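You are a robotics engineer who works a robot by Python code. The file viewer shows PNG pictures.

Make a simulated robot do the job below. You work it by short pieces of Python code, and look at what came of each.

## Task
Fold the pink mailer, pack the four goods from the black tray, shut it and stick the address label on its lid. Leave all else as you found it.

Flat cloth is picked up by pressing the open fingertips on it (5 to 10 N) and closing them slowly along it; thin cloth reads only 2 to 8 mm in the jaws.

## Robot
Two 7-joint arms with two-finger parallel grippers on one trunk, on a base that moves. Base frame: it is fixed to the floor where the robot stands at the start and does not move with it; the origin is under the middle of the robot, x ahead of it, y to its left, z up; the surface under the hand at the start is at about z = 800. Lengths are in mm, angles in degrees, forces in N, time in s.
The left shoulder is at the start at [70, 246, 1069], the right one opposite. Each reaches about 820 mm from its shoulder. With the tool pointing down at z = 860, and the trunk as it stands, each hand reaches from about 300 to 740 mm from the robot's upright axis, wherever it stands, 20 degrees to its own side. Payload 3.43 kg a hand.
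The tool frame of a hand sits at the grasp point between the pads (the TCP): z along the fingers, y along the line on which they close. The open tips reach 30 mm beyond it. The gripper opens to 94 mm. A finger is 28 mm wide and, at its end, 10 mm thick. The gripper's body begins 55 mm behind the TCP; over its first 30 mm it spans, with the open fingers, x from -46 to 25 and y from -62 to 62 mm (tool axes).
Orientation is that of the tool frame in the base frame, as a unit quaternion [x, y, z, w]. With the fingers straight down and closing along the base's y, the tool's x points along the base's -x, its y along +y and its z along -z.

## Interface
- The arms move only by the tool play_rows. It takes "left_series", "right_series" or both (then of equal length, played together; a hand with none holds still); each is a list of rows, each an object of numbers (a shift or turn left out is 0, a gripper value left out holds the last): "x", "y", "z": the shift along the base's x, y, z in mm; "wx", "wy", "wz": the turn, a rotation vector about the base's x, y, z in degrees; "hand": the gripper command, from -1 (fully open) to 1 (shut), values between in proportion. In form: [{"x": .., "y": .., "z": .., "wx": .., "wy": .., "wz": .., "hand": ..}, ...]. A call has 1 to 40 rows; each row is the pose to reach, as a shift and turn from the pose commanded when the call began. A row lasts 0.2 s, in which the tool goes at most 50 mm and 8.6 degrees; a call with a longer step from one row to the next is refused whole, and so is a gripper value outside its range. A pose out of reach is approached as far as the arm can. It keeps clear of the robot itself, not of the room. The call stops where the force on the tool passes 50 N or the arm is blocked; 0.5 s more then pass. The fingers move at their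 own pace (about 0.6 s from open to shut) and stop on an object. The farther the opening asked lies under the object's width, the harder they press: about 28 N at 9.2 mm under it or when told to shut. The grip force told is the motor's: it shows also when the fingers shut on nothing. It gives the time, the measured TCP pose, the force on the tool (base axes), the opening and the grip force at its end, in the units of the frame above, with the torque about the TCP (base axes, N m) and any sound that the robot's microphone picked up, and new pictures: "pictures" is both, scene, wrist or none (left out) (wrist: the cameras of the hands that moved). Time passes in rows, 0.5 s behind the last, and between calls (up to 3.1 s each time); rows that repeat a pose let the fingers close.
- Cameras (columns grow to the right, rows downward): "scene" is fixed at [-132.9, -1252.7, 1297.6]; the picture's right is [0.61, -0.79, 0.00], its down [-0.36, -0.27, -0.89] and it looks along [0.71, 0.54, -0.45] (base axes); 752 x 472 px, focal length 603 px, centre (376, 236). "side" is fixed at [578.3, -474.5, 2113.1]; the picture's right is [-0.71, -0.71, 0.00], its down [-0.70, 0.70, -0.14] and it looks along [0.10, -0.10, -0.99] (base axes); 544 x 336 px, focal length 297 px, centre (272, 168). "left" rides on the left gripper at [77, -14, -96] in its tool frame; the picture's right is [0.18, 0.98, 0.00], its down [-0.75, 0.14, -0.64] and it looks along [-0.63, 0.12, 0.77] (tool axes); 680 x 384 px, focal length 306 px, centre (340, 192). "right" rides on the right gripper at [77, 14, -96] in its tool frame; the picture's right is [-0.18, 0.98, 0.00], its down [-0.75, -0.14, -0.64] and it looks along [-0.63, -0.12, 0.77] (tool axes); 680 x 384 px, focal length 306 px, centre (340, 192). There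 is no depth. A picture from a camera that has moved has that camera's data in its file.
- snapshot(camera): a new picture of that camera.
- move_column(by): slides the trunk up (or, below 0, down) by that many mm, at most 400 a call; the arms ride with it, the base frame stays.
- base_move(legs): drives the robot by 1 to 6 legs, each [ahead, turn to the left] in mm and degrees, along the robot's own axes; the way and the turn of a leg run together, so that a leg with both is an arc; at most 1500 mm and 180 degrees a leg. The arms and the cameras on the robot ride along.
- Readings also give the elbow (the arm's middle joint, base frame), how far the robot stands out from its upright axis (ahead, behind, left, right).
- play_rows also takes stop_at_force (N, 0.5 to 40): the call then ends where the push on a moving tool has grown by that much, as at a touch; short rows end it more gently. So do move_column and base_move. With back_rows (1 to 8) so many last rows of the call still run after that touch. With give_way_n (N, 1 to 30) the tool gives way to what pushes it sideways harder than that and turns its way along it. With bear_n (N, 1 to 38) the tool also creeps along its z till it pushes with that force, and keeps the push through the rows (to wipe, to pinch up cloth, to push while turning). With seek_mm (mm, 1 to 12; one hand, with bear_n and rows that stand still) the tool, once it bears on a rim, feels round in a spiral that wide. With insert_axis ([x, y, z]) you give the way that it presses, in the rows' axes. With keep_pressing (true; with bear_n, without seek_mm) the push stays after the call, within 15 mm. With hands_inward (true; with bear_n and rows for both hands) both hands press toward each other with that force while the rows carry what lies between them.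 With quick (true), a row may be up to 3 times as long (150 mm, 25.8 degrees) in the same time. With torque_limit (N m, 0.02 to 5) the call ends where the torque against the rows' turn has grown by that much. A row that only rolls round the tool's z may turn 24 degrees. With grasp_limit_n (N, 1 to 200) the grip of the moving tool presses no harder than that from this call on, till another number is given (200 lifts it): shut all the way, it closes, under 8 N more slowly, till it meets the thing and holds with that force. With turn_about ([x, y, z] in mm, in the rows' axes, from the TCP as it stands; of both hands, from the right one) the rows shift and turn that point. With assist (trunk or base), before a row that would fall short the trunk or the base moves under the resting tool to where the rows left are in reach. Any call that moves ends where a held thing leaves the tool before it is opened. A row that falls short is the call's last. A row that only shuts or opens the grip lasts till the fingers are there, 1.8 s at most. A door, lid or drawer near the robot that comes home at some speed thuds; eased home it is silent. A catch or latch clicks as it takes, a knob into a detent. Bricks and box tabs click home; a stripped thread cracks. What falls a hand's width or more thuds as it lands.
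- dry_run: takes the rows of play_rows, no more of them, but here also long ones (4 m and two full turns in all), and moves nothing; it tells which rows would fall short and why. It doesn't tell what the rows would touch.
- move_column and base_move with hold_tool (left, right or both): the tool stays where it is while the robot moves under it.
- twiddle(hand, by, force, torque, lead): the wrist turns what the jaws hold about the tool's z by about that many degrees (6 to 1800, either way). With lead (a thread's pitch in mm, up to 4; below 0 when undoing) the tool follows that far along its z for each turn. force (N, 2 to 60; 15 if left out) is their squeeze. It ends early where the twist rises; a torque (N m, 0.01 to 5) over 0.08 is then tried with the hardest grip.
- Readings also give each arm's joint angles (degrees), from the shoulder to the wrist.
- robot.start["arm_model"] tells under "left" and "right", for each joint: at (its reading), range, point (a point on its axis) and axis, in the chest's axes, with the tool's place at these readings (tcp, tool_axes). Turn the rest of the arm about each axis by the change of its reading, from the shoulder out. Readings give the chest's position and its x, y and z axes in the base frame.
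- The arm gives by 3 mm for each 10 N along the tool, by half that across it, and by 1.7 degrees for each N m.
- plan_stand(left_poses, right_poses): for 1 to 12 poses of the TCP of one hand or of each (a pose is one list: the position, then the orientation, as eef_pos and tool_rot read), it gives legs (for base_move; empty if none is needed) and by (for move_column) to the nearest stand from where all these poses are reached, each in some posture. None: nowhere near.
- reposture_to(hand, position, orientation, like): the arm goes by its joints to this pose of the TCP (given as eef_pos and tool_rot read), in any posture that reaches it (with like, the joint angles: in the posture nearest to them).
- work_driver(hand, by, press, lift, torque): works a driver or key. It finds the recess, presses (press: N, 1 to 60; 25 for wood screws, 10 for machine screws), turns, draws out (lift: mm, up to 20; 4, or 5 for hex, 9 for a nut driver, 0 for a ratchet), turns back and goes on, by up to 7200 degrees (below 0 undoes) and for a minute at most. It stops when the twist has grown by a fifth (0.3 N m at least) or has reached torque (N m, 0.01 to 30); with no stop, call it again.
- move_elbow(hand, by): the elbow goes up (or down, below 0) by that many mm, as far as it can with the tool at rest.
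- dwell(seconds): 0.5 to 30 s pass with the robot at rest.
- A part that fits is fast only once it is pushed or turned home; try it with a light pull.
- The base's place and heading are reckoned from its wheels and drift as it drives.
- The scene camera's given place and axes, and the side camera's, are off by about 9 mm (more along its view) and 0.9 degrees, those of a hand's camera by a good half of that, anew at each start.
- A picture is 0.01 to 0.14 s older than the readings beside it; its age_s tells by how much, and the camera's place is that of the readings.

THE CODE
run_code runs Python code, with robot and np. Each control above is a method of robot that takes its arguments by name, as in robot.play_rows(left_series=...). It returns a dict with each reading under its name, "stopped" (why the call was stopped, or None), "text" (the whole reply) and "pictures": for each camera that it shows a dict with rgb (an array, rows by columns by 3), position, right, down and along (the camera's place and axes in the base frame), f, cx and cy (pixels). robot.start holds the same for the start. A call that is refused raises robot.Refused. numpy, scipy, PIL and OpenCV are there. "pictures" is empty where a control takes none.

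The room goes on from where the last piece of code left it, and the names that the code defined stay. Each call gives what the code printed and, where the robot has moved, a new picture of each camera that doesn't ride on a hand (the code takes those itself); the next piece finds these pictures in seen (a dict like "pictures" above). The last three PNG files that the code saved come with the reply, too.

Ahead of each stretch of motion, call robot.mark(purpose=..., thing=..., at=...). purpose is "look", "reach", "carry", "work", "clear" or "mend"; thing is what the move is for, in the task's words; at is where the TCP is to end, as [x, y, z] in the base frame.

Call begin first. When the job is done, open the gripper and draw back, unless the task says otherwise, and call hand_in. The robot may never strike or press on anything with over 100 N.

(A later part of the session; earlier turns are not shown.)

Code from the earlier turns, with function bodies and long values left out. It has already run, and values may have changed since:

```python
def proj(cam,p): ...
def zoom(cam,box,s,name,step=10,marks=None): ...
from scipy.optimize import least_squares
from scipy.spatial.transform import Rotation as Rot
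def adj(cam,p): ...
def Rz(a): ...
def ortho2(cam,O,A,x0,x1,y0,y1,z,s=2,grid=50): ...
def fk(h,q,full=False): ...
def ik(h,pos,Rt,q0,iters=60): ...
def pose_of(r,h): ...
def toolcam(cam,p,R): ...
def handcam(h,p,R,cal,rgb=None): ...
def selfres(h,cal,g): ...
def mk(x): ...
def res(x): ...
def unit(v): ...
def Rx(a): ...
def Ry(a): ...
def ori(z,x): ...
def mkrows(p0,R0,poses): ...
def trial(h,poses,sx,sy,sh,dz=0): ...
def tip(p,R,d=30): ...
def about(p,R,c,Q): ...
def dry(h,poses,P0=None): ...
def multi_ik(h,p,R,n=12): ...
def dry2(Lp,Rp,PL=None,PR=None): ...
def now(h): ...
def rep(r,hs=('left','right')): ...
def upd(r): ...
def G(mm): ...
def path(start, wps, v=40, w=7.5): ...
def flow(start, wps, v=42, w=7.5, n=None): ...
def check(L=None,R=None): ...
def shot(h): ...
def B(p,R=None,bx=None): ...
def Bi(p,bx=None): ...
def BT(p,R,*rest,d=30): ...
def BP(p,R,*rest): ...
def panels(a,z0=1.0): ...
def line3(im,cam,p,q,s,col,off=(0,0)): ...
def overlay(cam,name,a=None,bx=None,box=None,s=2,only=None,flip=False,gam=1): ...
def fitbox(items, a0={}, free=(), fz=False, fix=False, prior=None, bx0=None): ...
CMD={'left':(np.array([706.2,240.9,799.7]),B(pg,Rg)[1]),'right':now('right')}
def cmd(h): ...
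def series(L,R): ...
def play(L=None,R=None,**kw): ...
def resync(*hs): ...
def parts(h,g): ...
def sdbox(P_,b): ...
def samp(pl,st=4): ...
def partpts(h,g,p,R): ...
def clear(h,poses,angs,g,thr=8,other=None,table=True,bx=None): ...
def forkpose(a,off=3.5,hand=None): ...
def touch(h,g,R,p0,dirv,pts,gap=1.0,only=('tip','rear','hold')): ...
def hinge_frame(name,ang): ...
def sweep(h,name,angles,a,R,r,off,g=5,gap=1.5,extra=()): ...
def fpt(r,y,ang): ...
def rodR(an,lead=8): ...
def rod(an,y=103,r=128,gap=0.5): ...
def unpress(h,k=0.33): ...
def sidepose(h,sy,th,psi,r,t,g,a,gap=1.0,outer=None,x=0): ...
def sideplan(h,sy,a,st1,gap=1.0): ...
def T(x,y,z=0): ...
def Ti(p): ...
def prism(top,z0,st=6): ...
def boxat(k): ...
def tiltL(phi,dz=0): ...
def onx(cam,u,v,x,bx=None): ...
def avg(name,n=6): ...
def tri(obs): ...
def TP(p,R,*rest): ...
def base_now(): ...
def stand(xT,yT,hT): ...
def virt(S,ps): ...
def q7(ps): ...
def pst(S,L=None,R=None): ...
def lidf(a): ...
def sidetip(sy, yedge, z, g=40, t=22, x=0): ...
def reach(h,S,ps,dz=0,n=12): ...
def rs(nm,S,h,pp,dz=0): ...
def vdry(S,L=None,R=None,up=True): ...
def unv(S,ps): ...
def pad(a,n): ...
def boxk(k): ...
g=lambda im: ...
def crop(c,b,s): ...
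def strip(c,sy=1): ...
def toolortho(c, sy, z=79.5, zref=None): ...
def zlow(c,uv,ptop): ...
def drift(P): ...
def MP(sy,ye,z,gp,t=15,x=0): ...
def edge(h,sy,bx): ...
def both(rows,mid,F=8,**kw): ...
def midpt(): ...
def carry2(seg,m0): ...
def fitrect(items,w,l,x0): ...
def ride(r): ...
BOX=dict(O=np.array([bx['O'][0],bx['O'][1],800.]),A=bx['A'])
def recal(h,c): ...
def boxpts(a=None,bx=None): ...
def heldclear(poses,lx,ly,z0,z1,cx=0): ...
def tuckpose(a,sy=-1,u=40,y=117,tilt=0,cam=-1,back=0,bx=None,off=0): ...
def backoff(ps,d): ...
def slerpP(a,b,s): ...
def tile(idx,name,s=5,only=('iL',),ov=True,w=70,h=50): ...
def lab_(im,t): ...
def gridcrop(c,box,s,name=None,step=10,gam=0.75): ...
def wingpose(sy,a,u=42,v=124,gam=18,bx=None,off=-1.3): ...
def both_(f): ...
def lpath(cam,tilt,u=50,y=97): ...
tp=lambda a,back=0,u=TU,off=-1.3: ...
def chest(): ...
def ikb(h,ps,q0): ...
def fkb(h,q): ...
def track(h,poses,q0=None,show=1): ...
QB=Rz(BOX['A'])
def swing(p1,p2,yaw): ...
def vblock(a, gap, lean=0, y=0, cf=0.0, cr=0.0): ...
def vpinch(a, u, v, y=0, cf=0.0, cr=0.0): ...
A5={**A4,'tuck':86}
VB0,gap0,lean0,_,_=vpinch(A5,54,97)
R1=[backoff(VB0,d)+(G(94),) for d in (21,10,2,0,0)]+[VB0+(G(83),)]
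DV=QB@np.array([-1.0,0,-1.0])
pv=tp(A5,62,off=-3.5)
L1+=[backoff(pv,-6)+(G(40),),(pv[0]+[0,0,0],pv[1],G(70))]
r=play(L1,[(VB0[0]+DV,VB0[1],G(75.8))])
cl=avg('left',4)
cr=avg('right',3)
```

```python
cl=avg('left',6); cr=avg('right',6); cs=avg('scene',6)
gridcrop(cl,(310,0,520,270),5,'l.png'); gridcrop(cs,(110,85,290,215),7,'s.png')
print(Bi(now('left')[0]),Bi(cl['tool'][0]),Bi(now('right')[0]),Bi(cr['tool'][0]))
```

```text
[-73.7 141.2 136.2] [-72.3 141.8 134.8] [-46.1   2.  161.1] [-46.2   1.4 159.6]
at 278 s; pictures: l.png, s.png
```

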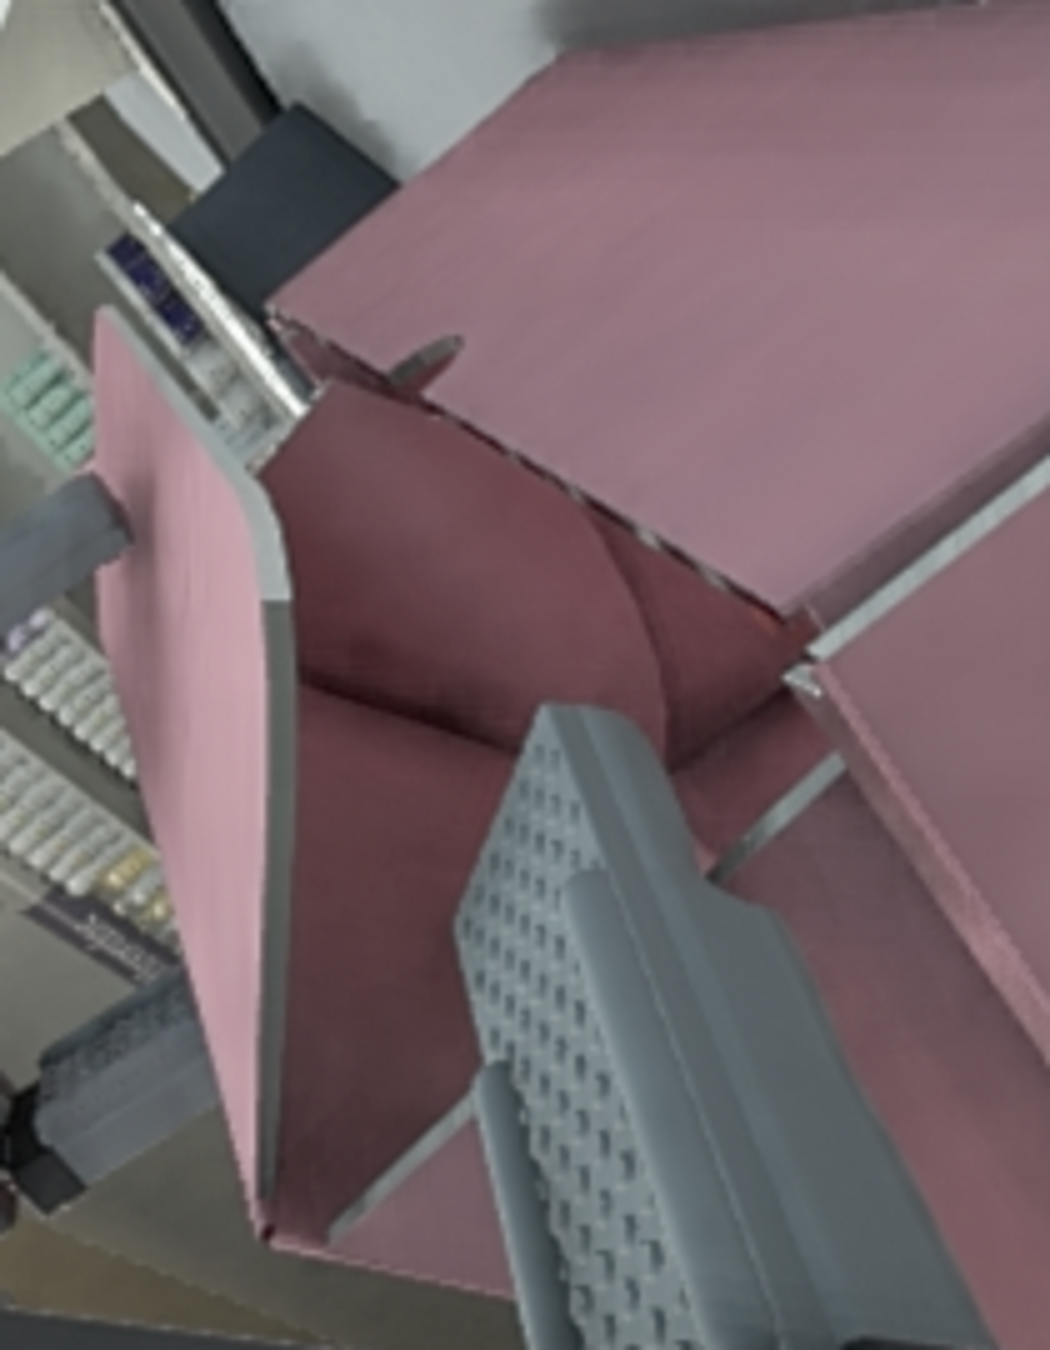

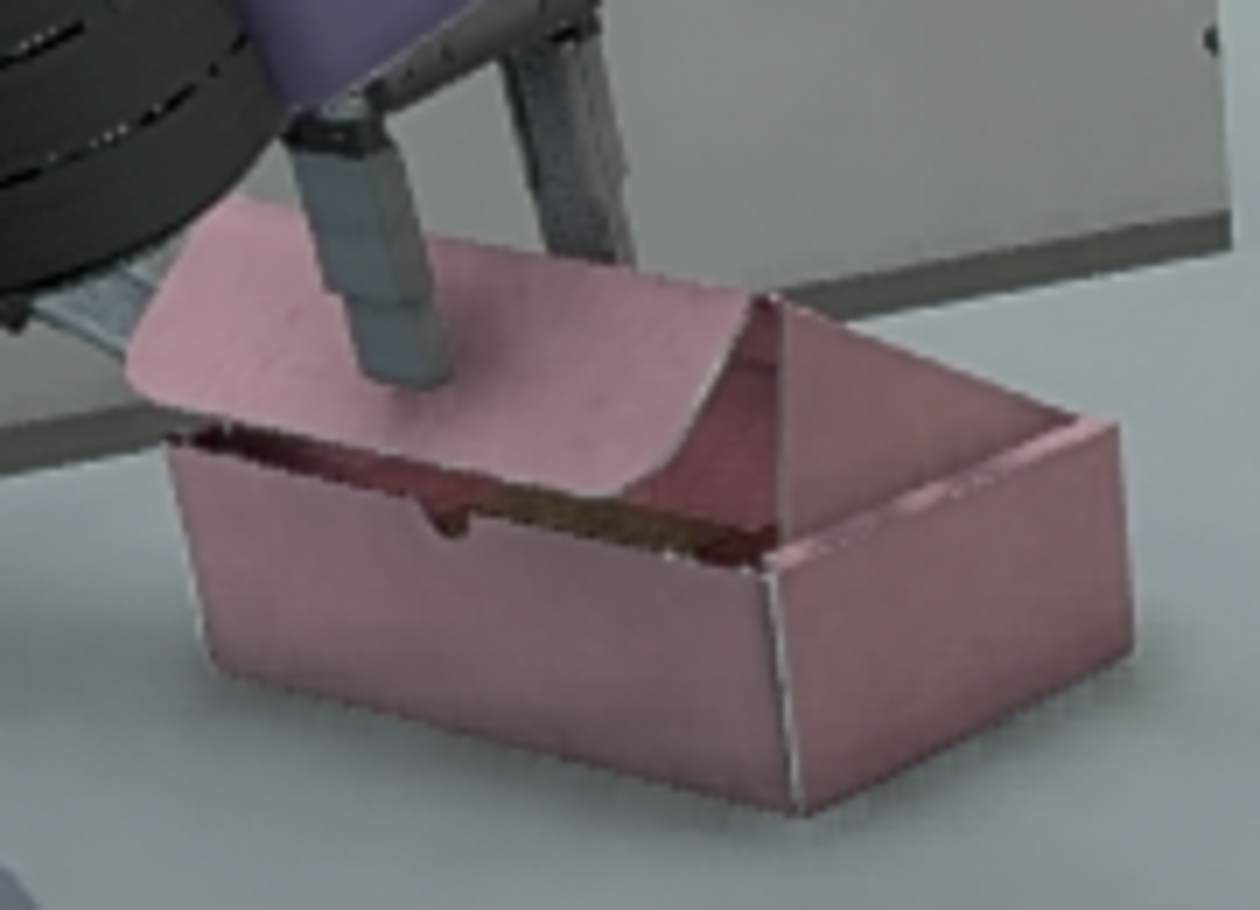

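```python
def LP(a,v,y,n=0):   # point on lid; n>0 outward
    H,ev,en=lidf(a); return H+ev*v-en*n+[0,y,0]
def KP(a,u,y,n=0):   # point on tuck flap; n>0 outward
    H,ev,en=lidf(a); th=np.radians(a['tuck']); d=ev*np.cos(th)+en*np.sin(th); nn=en*np.cos(th)-ev*np.sin(th); return H+ev*155+d*u-nn*n+[0,y,0]
def FP(a,h,y,n=0):   # point on front wall
    b=np.radians(a['front']); return np.array([-79-h*np.cos(b)-n*np.sin(b),y,1+h*np.sin(b)-n*np.cos(b)*0])
def fit2(items,a0,free,bx0=None,zs=2.0,pri=None):
    bx0=bx0 or BOX
    def un(x): return dict(O=bx0['O']+np.array([x[0],x[1],x[3]]),A=bx0['A']+x[2]),{**a0,**{k:x[4+i] for i,k in enumerate(free)}}
    def f(x,raw=False):
        bx,a=un(x); out=[]
        for cam,fn,uv,*sg in items:
            sg=sg[0] if sg else 1; q=fn(a) if callable(fn) else np.array(fn,float)
            if isinstance(q,tuple):
                p1,p2=proj(cam,B(q[0],bx=bx)),proj(cam,B(q[1],bx=bx)); t=unit(p2-p1); e=np.array(uv)-p1; out.append(np.array([t[0]*e[1]-t[1]*e[0]])/(1 if raw else sg))
            else: out.append((proj(cam,B(q,bx=bx))-uv)/(1 if raw else sg))
        if raw: return out
        return np.r_[np.concatenate(out),x[3]/zs,[(a[k]-a0[k])/s for k,s in (pri or {}).items()]]
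    s=least_squares(f,np.r_[0,0,0,0,[a0[k] for k in free]].astype(float),loss='soft_l1'); bx,a=un(s.x)
    print('box d',np.round(Bi(bx['O'],bx=bx0),1),'dA',round(bx['A']-bx0['A'],2),{k:round(float(a[k]),1) for k in free}); print([np.round(e,1).tolist() for e in f(s.x,True)]); return bx,a
l5=lambda u,v:(310+u/5,v/5)
itL=[(cl,(-80,128,79),l5(822,660)),(cl,(80,128,79),(1187/2,625/2)),(cl,lambda a:FP(a,78,-123,2.6),l5(270,303)),(cl,(-81.6,-123,0),l5(557,57)),(cl,lambda a:FP(a,78,121,2.6),l5(785,615)),
 (cl,lambda a:KP(a,0,110,1.3),l5(264,1225)),(cl,lambda a:KP(a,67,104,1.3),l5(276,601),2),(cl,lambda a:KP(a,73,-90,1.3),l5(108,308)),(cl,lambda a:LP(a,148,115.3,0),l5(335,1235)),
 (cl,lambda a:(LP(a,148,115.3,0),LP(a,125,115.3,-69)),l5(835,765)),(cl,lambda a:LP(a,125,-114,-69),l5(330,380))]
bxL,aL=fit2(itL,{**A5,'tuck':70},['lid','tuck','back','front'],pri=dict(back=1.5,front=1))
itR=[(cr,lambda a:(KP(a,0,-50,2.6)*.5+LP(a,155,-50,2.6)*.5,KP(a,0,50,2.6)*.5+LP(a,155,50,2.6)*.5),uv) for uv in ((594/2,0),(682/2,556/2))]
itR+=[(cr,lambda a:(KP(a,73,-50,2.6),KP(a,73,50,2.6)),uv) for uv in ((932/2,0),(895/2,262/2))]
itR+=[(cr,lambda a:(LP(a,0,-50,2.6),LP(a,0,50,2.6)),uv) for uv in ((162/2,0),(367/2,380/2))]
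bxN,aN=fit2(itL+itR,aL,['lid','tuck','back','front'],pri=dict(back=1.5,front=1))
overlay(cl,'l.png',aN,bx=bxN,s=2,gam=0.7,only=('lid','tuck','front','wL','wR','sL')); overlay(cr,'r.png',aN,bx=bxN,s=2,gam=0.8,only=('lid','tuck','front'))
print('t',aN['back']+aN['lid'],'tip',KP(aN,73,0,2.6))
clear('left',[now('left')],aN,70,thr=10,bx=bxN); clear('right',[now('right')],aN,76,thr=10,bx=bxN)
```

```text
box d [17.6 -1.1 -0.6] dA -5.17 {'lid': 62.1, 'tuck': 70.4, 'back': 89.3, 'front': 89.2}
[[0.7, 0.5], [1.4, -0.8], [-0.7, 1.7], [-0.5, -2.3], [-3.0, 0.0], [-0.3, -2.3], [0.9, -0.6], [-0.5, 0.3], [1.3, 4.3], [0.6], [0.3, 0.9]]
box d [15.7  1.4 -0.8] dA -5.49 {'lid': 61.4, 'tuck': 70.9, 'back': 90.7, 'front': 89.8}
[[2.8, -0.4], [3.5, 0.4], [-1.3, 0.3], [-1.0, -4.9], [-0.4, 0.2], [-1.8, -5.9], [2.6, -9.0], [-0.9, -5.3], [0.2, 1.1], [2.5], [-0.4, -3.4], [-0.4], [-4.1], [1.0], [-1.6], [-7.1], [-5.8]]
t 152.11745651571624 tip [-114.1    0.   103.6]
left clear: {('tip+', 'wL'): (1.9, 0)}
right clear: {('tip-', 'lid'): (4.9, 0), ('tip+', 'tuck'): (6.1, 0)}
at 278 s; pictures: l.png, r.png
```

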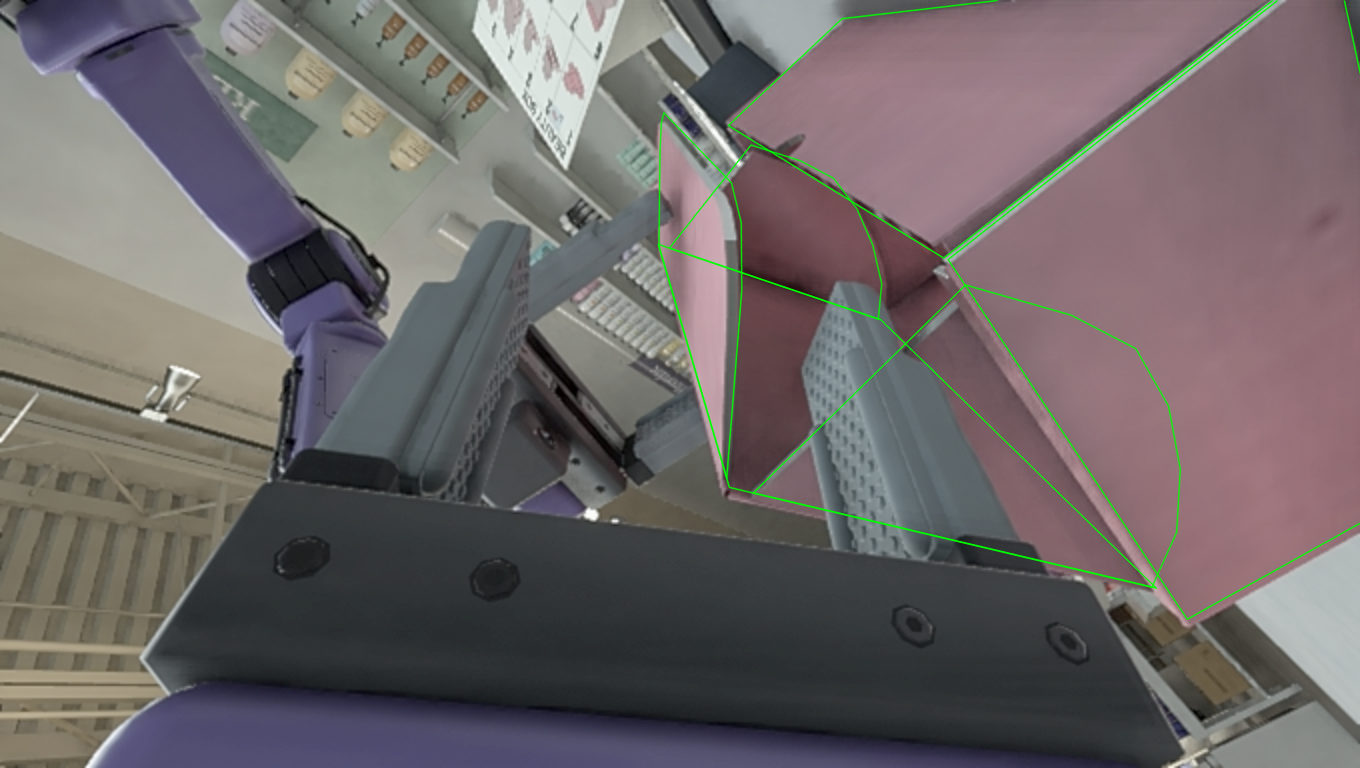

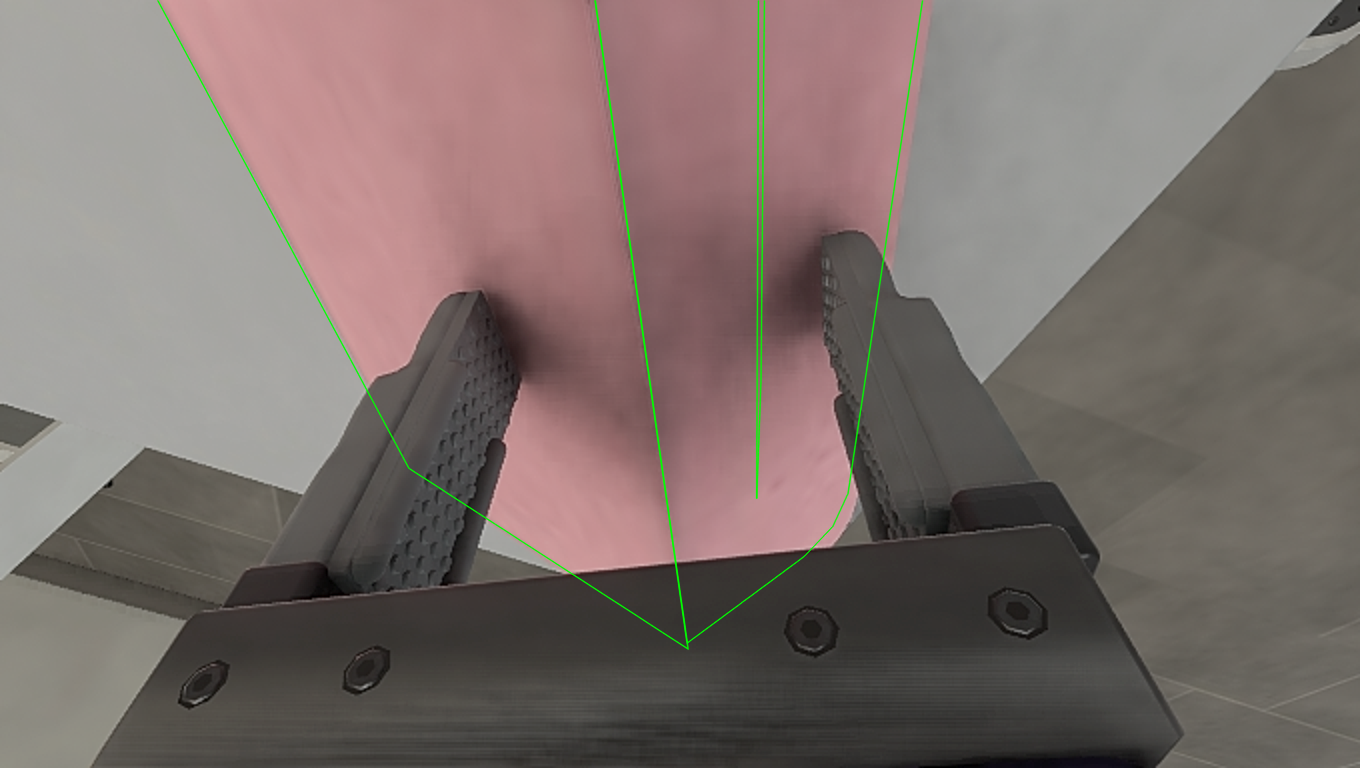

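```python
BOX=dict(O=np.array([bxL['O'][0],bxL['O'][1],800.]),A=bxL['A']); QB=Rz(BOX['A'])
A6={k:float(v) for k,v in aL.items()}; A6['lid']+=0.15
print(BOX,A6)
CMD['left']=((now('left')[0]+cl['tool'][0])/2,Rot.from_matrix([now('left')[1],cl['tool'][1]]).mean().as_matrix())
CMD['right']=((now('right')[0]+cr['tool'][0])/2,Rot.from_matrix([now('right')[1],cr['tool'][1]]).mean().as_matrix())
dl=cmd('left')[0]-cl['tool'][0]; print('left cam bias',dl)
BOX['O']=BOX['O']+[dl[0],dl[1],0]
p0=cmd('left'); t1=tp(A6,47)
L1=[slerpP(p0,t1,0.25)+(G(44),),slerpP(p0,t1,0.65)+(G(32),),t1+(G(30),),tp(A6,30)+(G(28),),tp(A6,12)+(G(24),),tp(A6,2)+(G(22),),tp(A6,0)+(G(22),)]
print(np.degrees(Rot.from_matrix(t1[1]@p0[1].T).magnitude()),Bi(p0[0]),Bi(t1[0]))
check(L1,None)
clear('left',L1,A6,[56,40,30,30,28,24,22],thr=8,other=partpts('right',76,*cmd('right')))
```

```text
{'O': array([ 683.2, -176.6,  800. ]), 'A': np.float64(6.855424888063659)} {'back': 89.33693547818507, 'lid': 62.208125778927915, 'front': 89.22277148211988, 'eFL': 90.0, 'wL': 89.5, 'eBL': 90.0, 'sL': 90.0, 'iL': 180.0, 'eFR': 90.0, 'eBR': 90.0, 'sR': 90.0, 'iR': 180.0, 'wR': 89.5, 'tuck': 70.38517482419286}
left cam bias [-0.6 -0.4  0.7]
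11.63895352514661 [-102.4  134.2  135.5] [-86.9 140.4 127.2]
dry 7 0 every row is in reach
left clear: {('tip+', 'wL'): (6.8, 0), ('rear+', 'wL'): (4.4, 4), ('rear+', 'tuck'): (7.4, 6)}
at 278 s; pictures: scene, side
```

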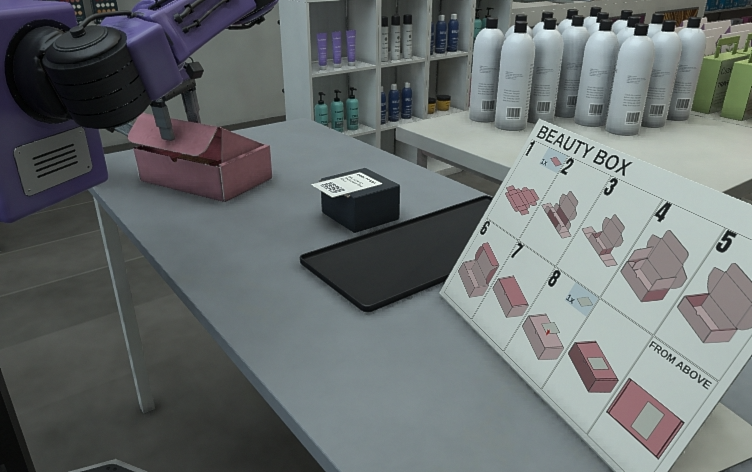

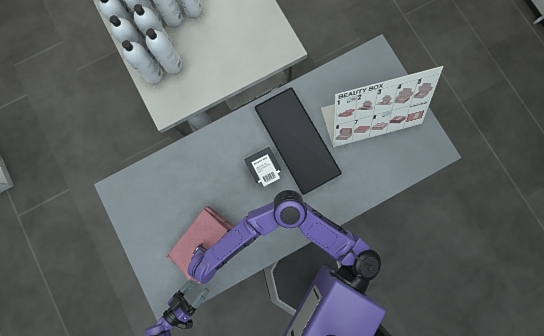

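```python
L1=[slerpP(p0,t1,0.25)+(G(42),),slerpP(p0,t1,0.65)+(G(30),),t1+(G(26),),tp(A6,30)+(G(22),),tp(A6,12)+(G(22),),tp(A6,2)+(G(18),),tp(A6,0)+(G(18),)]
robot.mark(purpose='mend',thing='tuck flap of the pink mailer',at=[float(x) for x in L1[-1][0]])
r=play(L1,None)
cl=avg('left',4)
overlay(cl,'l.png',A6,s=2,gam=0.7,only=('lid','tuck','front','wL','sL'))
print(Bi(cl['tool'][0]),Bi(L1[-1][0]),r['right_force'],r['right_finger_force'])
```

```text
left miss [ 0.4 -1.3 -0.2] [ 0.2 -0.   0.1]
t 279.7 stopped: None
  left p [576.4, -95.4, 918.9] F [-0.1, -0.6, -0.1] M [0.01, 0.02, 0.04] gap 17.8 0.2 q [112.1, 12.0, 2.6, 82.2, -156.6, 107.9, 43.6]
  * left joints allow a turn about the tool's z of: [220.0, -170.0]
[-93.7  95.9 116.9] [-95.9  95.  119.1] [-1.0, -0.3, 1.5] 0.1
at 280 s; pictures: scene, side, l.png
```

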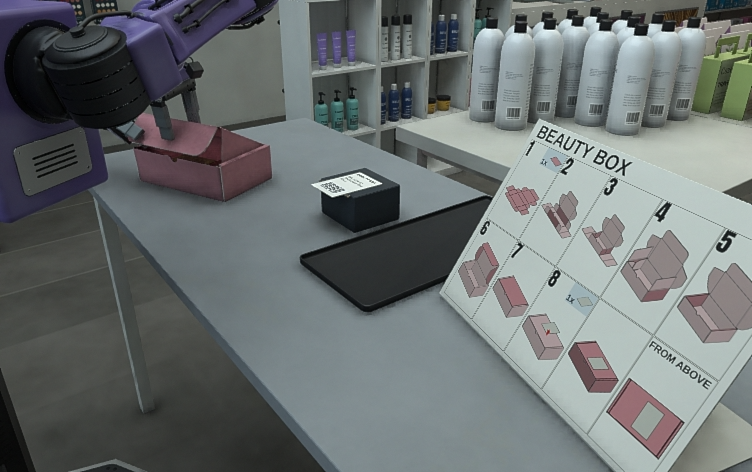

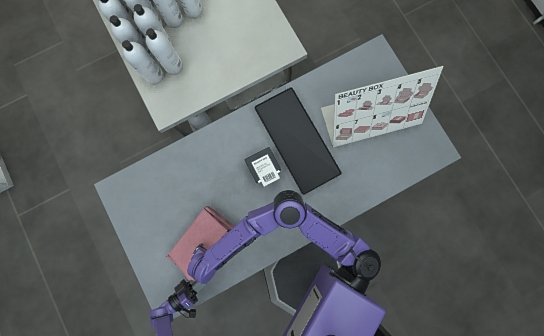

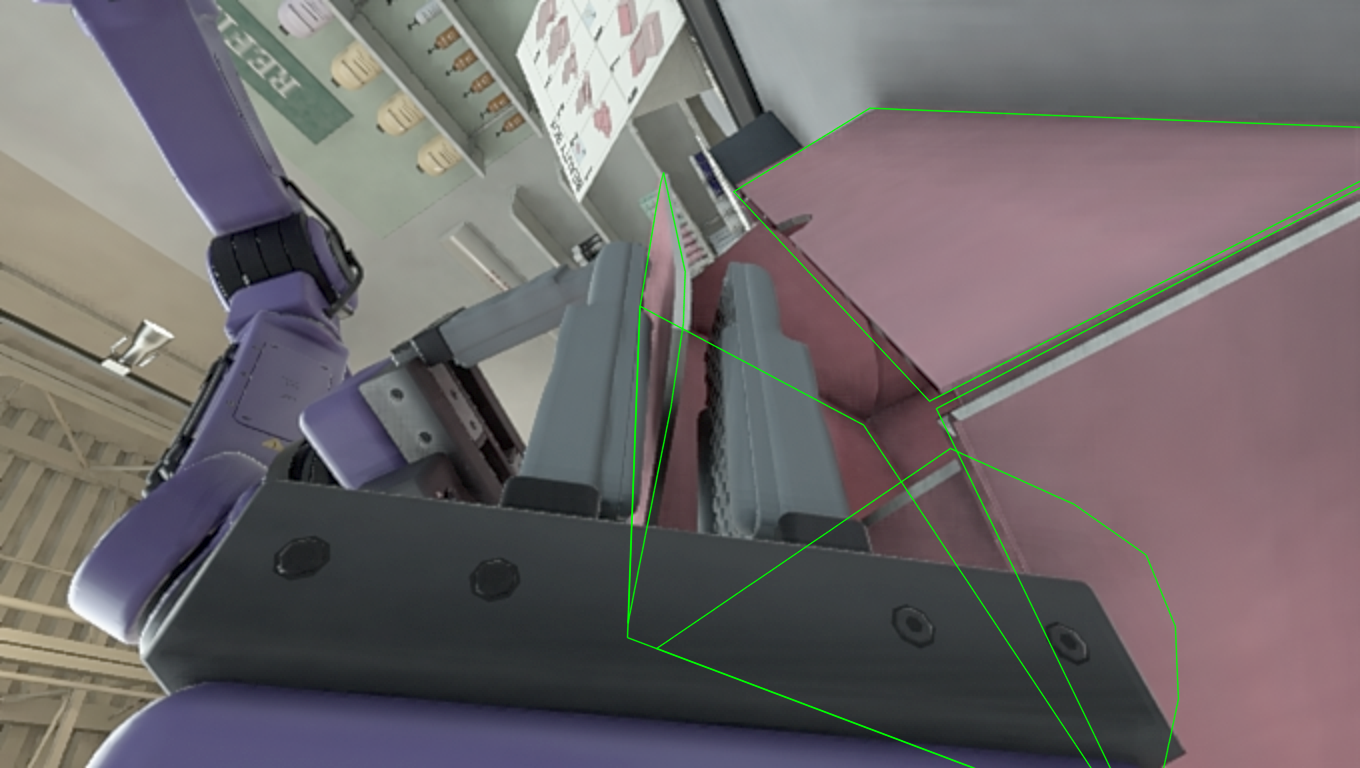

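```python
A7={**A6,'lid':146.0-A6['back'],'tuck':87.0}
VU,VV=56,95
VB1,gap1,lean1,_,_=vpinch(A7,VU,VV); print(Bi(VB1[0]),gap1,lean1)
ss=[0,0,0.08,0.3,0.58,0.85,1,1,1]
aa=[{**A6,'lid':A6['lid']+(A7['lid']-A6['lid'])*s,'tuck':A6['tuck']+(87-A6['tuck'])*s} for s in ss]
L1=[tp(a,off=-2.0)+(1.0,) for a in aa]
pr=cmd('right'); tgt=backoff(VB1,7)
R1=[pr+(G(94),),(pr[0]+[0,0,3],pr[1],G(94))]+[(slerpP(pr,tgt,s)[0]+[0,0,dz],slerpP(pr,tgt,s)[1],G(94)) for s,dz in ((0.1,5),(0.32,5),(0.6,4),(0.86,2),(1,0))]+[backoff(VB1,2)+(G(94),),VB1+(G(94),)]
for k in range(9): clear('right',[R1[k]],aa[k],94,thr=12)
clear('left',L1,aa,6.4,thr=8)
if check(L1,R1):
    robot.mark(purpose='mend',thing='pink mailer: fold the tuck flap',at=[float(x) for x in L1[-1][0]])
    r=play(L1,R1)
    cl=avg('left',4); cr=avg('right',3)
    overlay(cl,'l.png',A7,s=2,gam=0.7,only=('lid','tuck','front','wL','sL')); overlay(cr,'r.png',A7,s=2,gam=0.8,only=('lid','tuck','front'))
    print(Bi(cl['tool'][0]),Bi(L1[-1][0]),Bi(cr['tool'][0]),Bi(now('right')[0]),Bi(VB1[0]))
    for h in ('left','right'): print(h,QB.T@np.array(r[h+'_force']),np.round(QB.T@np.array(r[h+'_moment'])*1000))
```

```text
[-44.9   0.  158.1] 87.76607191385594 -7.702208048679666
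right clear: {('tip-', 'lid'): (5.9, 0), ('tip+', 'tuck'): (11.1, 0)}
right clear: {('tip-', 'lid'): (8.6, 0)}
right clear: {('tip-', 'lid'): (10.9, 0)}
right clear: {('tip-', 'lid'): (11.5, 0)}
right clear: {('tip-', 'lid'): (11.7, 0)}
right clear: {('tip-', 'lid'): (11.0, 0), ('tip+', 'tuck'): (11.0, 0)}
right clear: {('tip-', 'lid'): (9.9, 0), ('tip+', 'tuck'): (9.8, 0)}
right clear: {('tip-', 'lid'): (6.2, 0), ('tip+', 'tuck'): (6.2, 0)}
right clear: {('tip-', 'lid'): (4.7, 0), ('tip+', 'tuck'): (4.8, 0)}
left clear: {('tip+', 'tuck'): (1.2, 8), ('rear+', 'tuck'): (-1.1, 8), ('tip-', 'tuck'): (5.2, 8), ('rear-', 'tuck'): (2.9, 8), ('rear+', 'wL'): (2.9, 6)}
dry 9 9 every row is in reach
left miss [-0.   0.1  2.1] [-0.  -0.1  0.1]
right miss [ 1.3 -0.4  0.9] [-0.   0.4  0.1]
t 282.3 stopped: None
  left p [590.3, -92.3, 927.4] F [1.2, -0.5, -4.3] M [-0.09, 0.17, 0.01] gap 6.5 28.1 q [113.4, 13.0, 3.9, 81.7, -155.1, 104.0, 37.0]
  right p [639.3, -182.8, 959.0] F [-2.6, 0.2, 5.0] M [-0.03, 0.21, 0.0] gap 93.8 0.5 q [108.7, 7.8, 67.1, 81.9, -50.6, -85.2, 10.0]
  * left joints allow a turn about the tool's z of: [220.0, -180.0]
  * right joints allow a turn about the tool's z of: [190.0, -200.0]
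[-80.7  93.8 124.9] [-81.5  95.  125.3] [-43.2  -1.7 158.1] [-43.7  -0.6 159. ] [-44.9   0.  158.1]
left [ 1.1 -0.6 -4.3] [-69. 180.  10.]
right [-2.6  0.5  5. ] [ -5. 212.   0.]
at 282 s; pictures: scene, side, l.png, r.png
```

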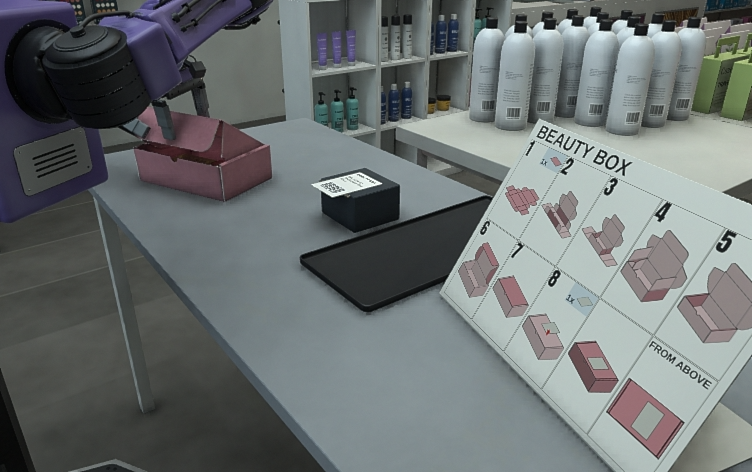

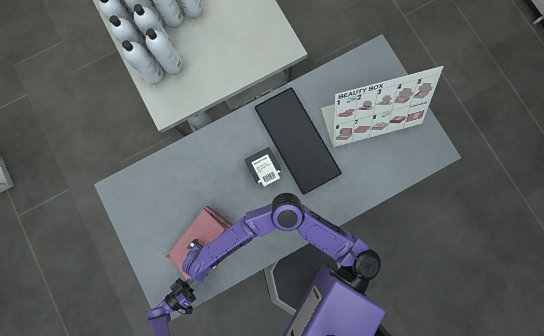

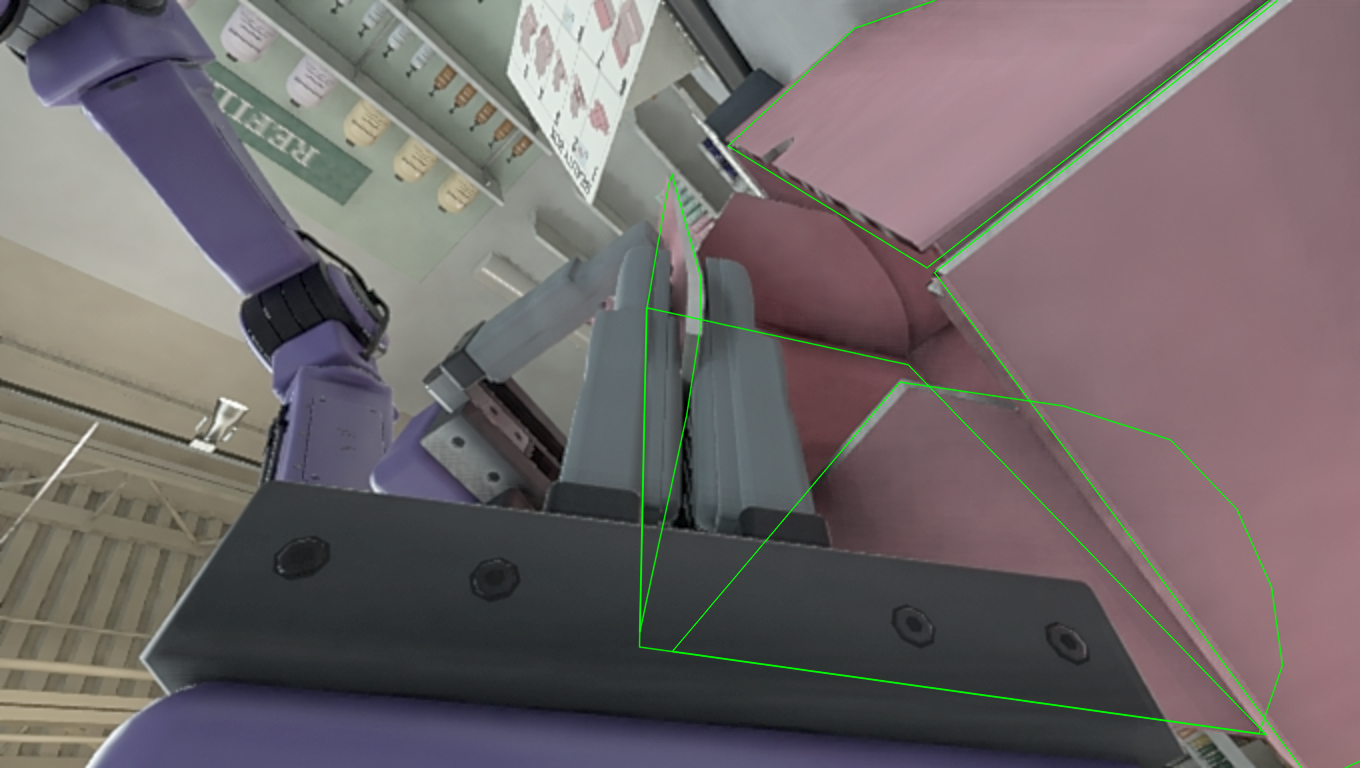

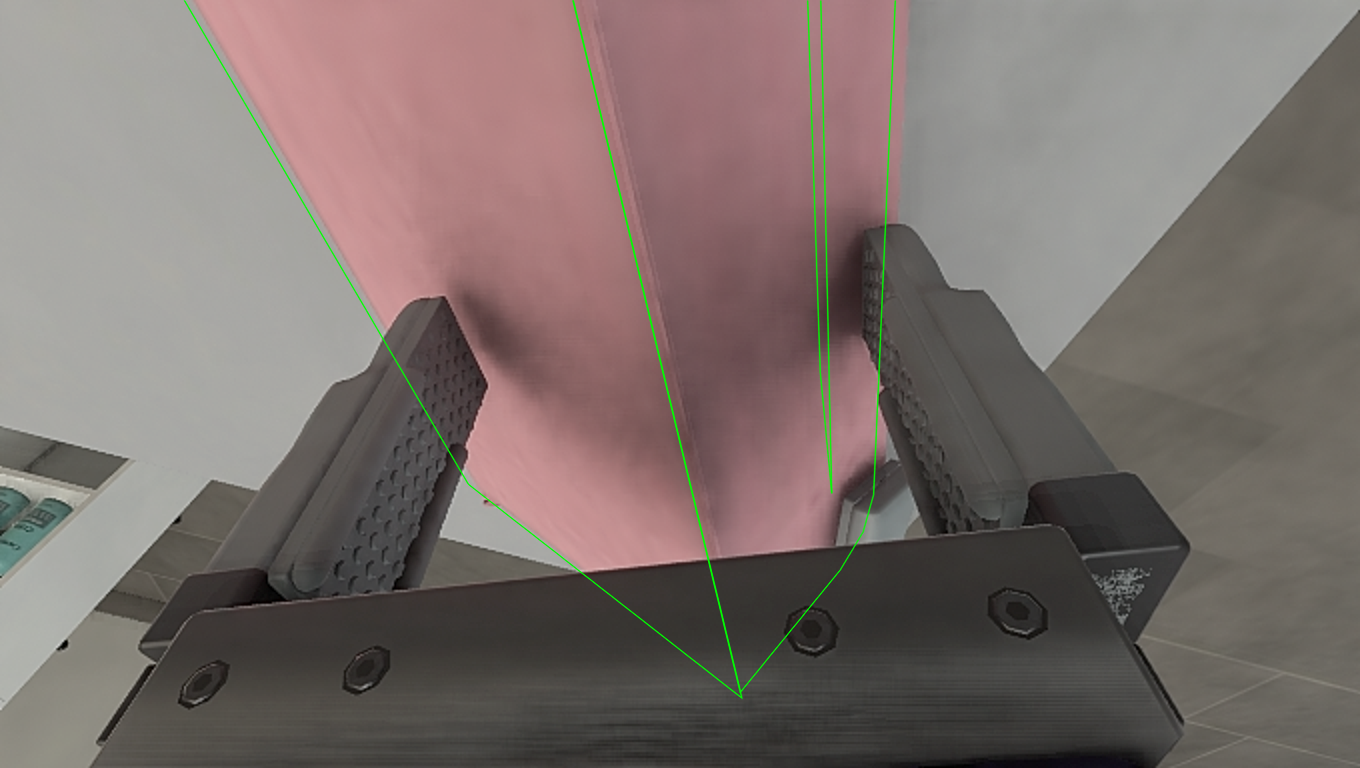

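```python
DV=QB@np.array([-3.6,0,0.8])
r=play(None,[(VB1[0]+DV,VB1[1],G(94)),(VB1[0]+DV,VB1[1],G(85))])
for h in ('left','right'): print(h,QB.T@np.array(r[h+'_force']),np.round(QB.T@np.array(r[h+'_moment'])*1000))
cr=avg('right',3); overlay(cr,'r.png',A7,s=2,gam=0.8,only=('lid','tuck','front')); print(Bi(cr['tool'][0]),Bi(now('right')[0]))
```

```text
right miss [ 2.5  0.1 -0.3] [0.3 0.  0.1]
t 283.0 stopped: None
  right p [636.9, -182.7, 958.6] F [-0.5, 2.1, 1.0] M [0.02, 0.05, 0.0] gap 85.2 0.6 q [109.1, 8.3, 67.0, 83.2, -51.1, -84.5, 10.6]
  * right joints allow a turn about the tool's z of: [190.0, -200.0]
left [ 1.   0.8 -1.9] [-135.  137.  150.]
right [-0.2  2.1  1. ] [26. 47.  0.]
[-45.5   0.2 158. ] [-46.   -0.2 158.6]
at 283 s; pictures: scene, side, r.png
```

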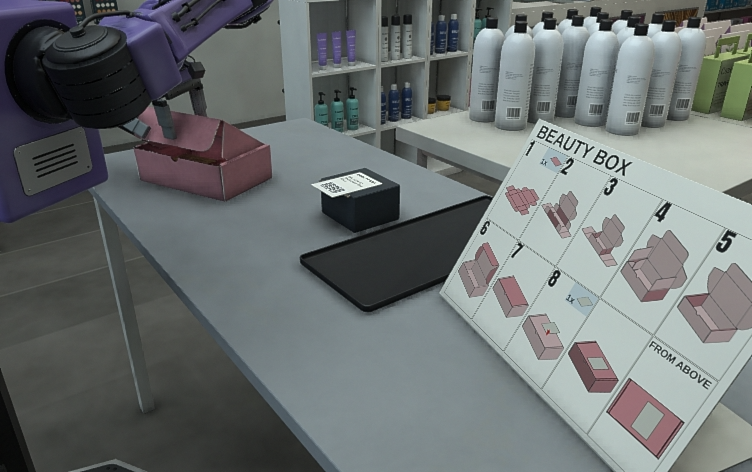

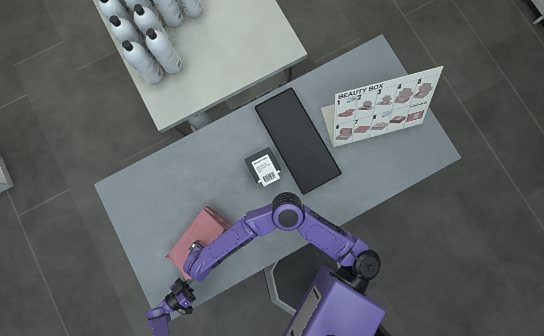

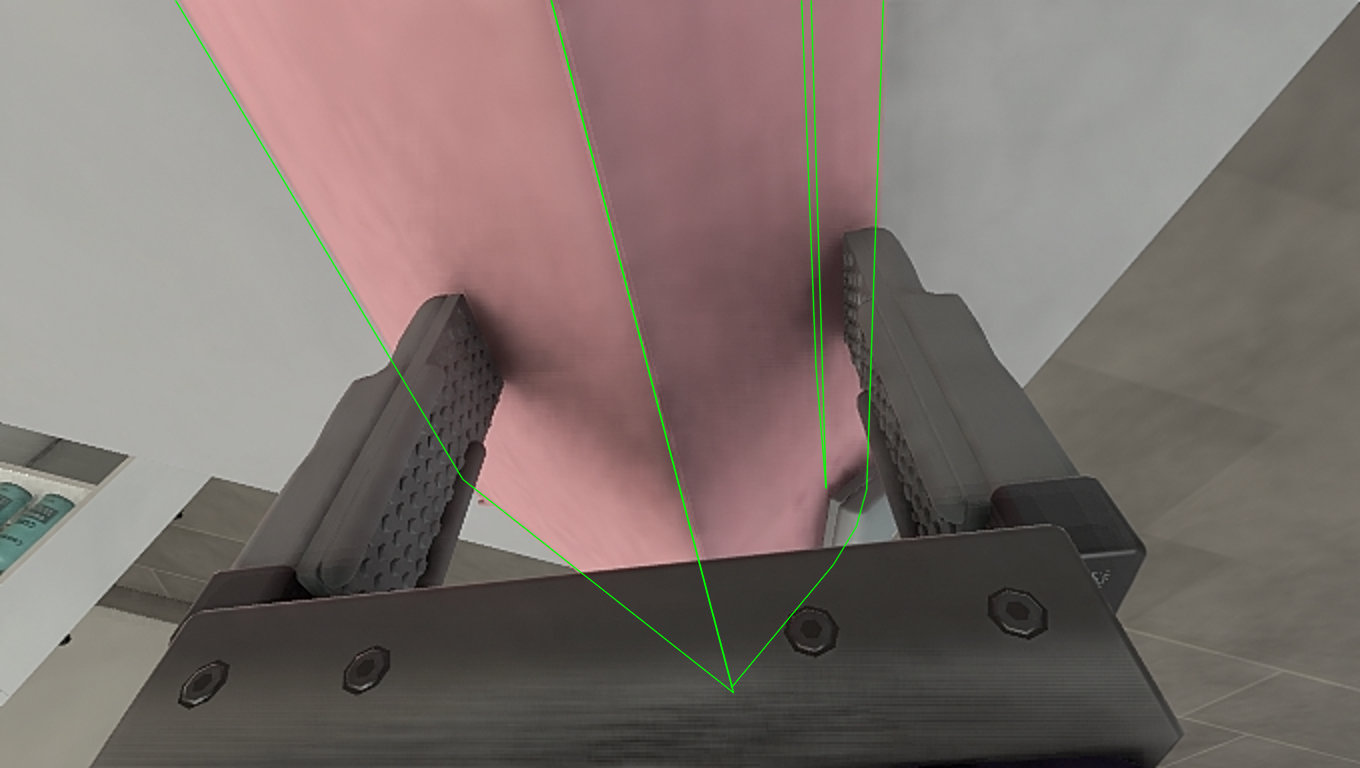

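```python
L1=[tp(A7,0,off=-3.0)+(G(11),),tp(A7,2,off=-3.8)+(G(12),),tp(A7,14,off=-4)+(G(12),),tp(A7,36,off=-4)+(G(12),),tp(A7,58,off=-4)+(G(12),),tp(A7,70,off=-4)+(G(12),),tp(A7,74,off=-4)+(G(12),),tp(A7,74,off=-4)+(G(50),)]
check(L1,None)
robot.mark(purpose='clear',thing='tuck flap of the pink mailer',at=[float(x) for x in L1[-1][0]])
r=play(L1,[(VB1[0]+DV,VB1[1],G(81))])
for h in ('left','right'): print(h,QB.T@np.array(r[h+'_force']),np.round(QB.T@np.array(r[h+'_moment'])*1000))
cl=avg('left',4); cr=avg('right',3)
overlay(cl,'l.png',A7,s=2,gam=0.7,only=('lid','tuck','front','wL','sL')); overlay(cr,'r.png',A7,s=2,gam=0.8,only=('lid','tuck','front'))
print(Bi(cl['tool'][0]),Bi(L1[-1][0]),Bi(cr['tool'][0]),Bi(cl['position']))
```

```text
dry 8 0 every row is in reach
left miss [ 0.7 -2.3  1.5] [ 0.1 -0.1  0. ]
right miss [ 2.  -0.9  0.1] [ 0.3 -0.   0.2]
t 285.0 stopped: None
  left p [592.4, -22.6, 943.3] F [0.6, 0.4, 0.2] M [0.02, 0.0, -0.01] gap 50.3 0.0 q [112.8, 15.9, -2.7, 73.9, -164.1, 118.4, 31.6]
  right p [636.4, -183.7, 959.0] F [-1.1, 0.5, 1.2] M [0.03, 0.05, -0.01] gap 81.7 1.1 q [109.3, 8.2, 67.1, 83.3, -50.9, -84.6, 10.6]
  * left joints allow a turn about the tool's z of: [200.0, -180.0]
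  * right joints allow a turn about the tool's z of: [190.0, -200.0]
left [0.6 0.3 0.2] [ 20.  -2. -10.]
right [-1.   0.6  1.2] [ 36.  46. -10.]
[-69.3 165.  140.5] [-71.6 166.5 141.8] [-46.7  -1.3 158.2] [-110.   277.9  108.4]
at 285 s; pictures: scene, side, l.png, r.png
```

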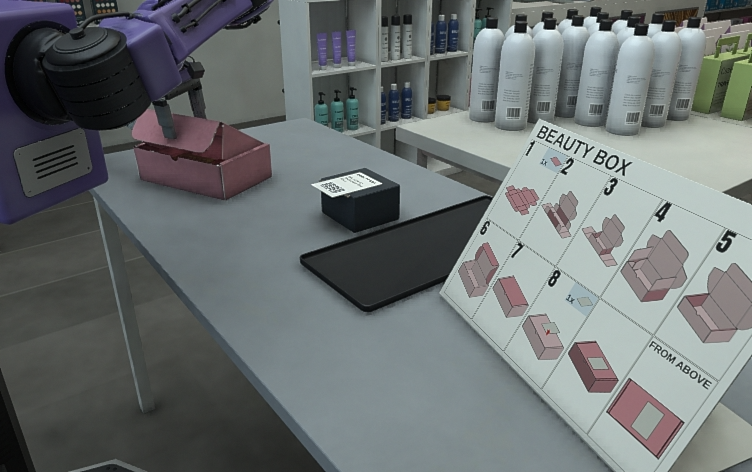

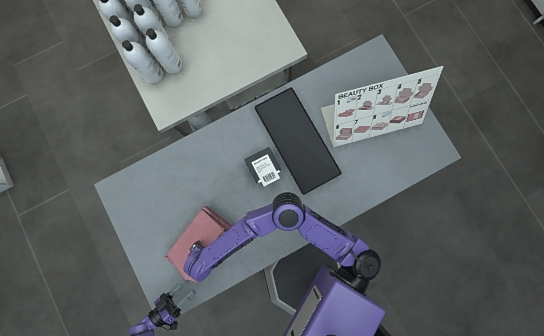

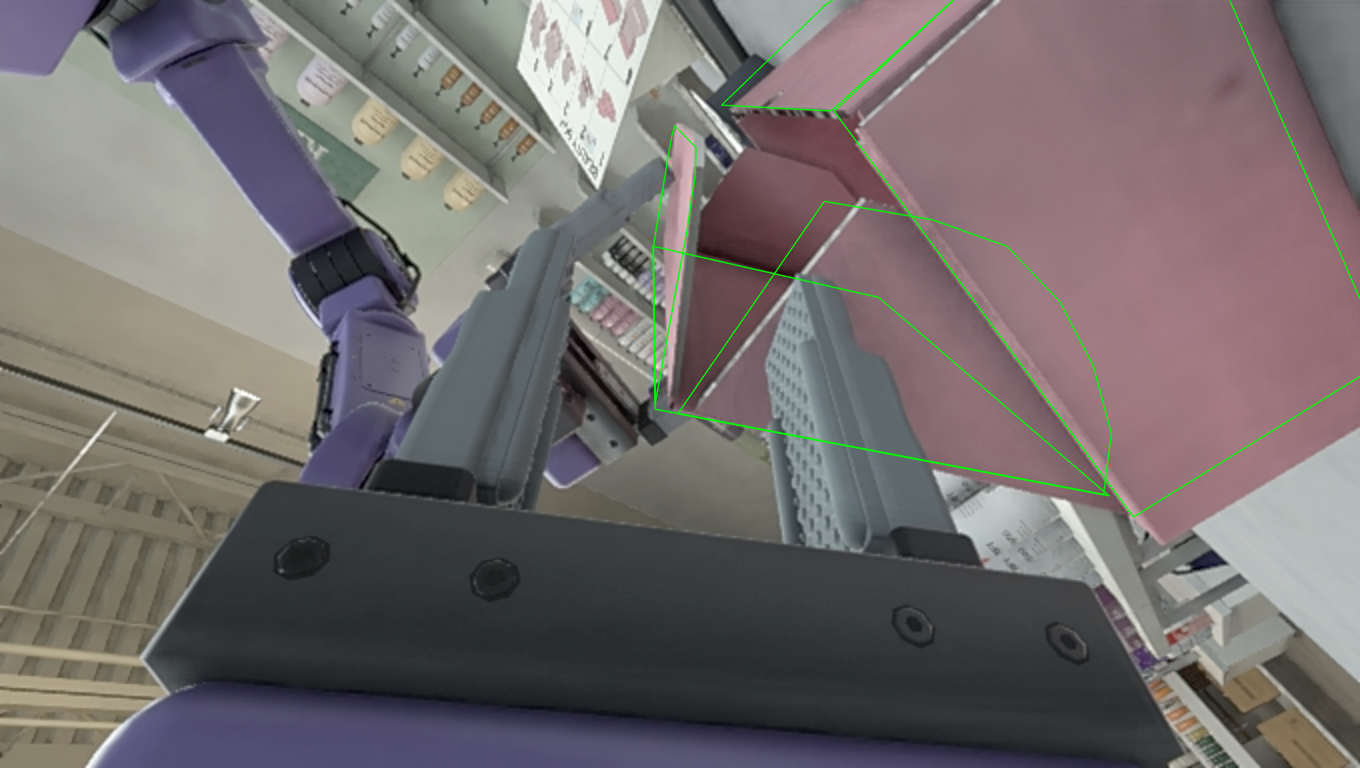

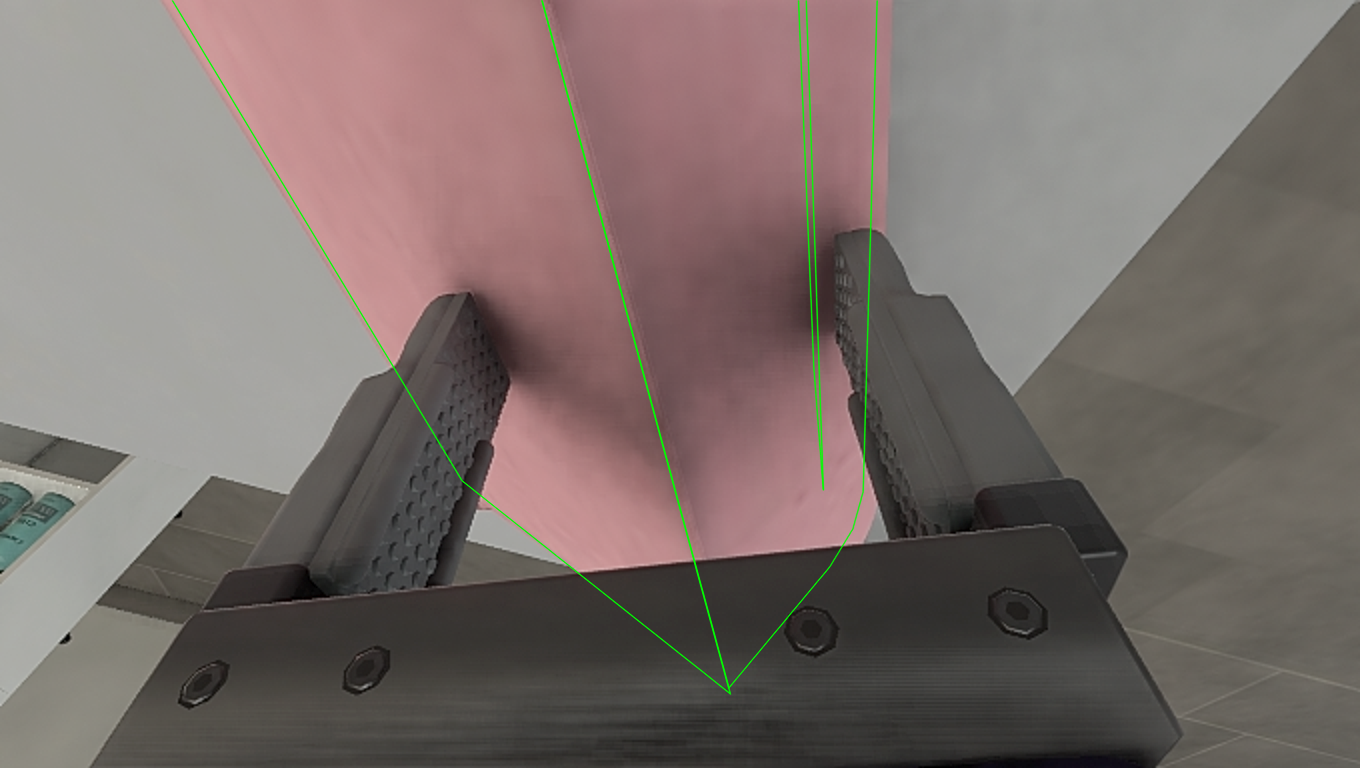

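```python
cl=avg('left',8)
_=gridcrop(cl,(315,30,465,225),7,'l.png')
```

```text
at 285 s; pictures: l.png
```

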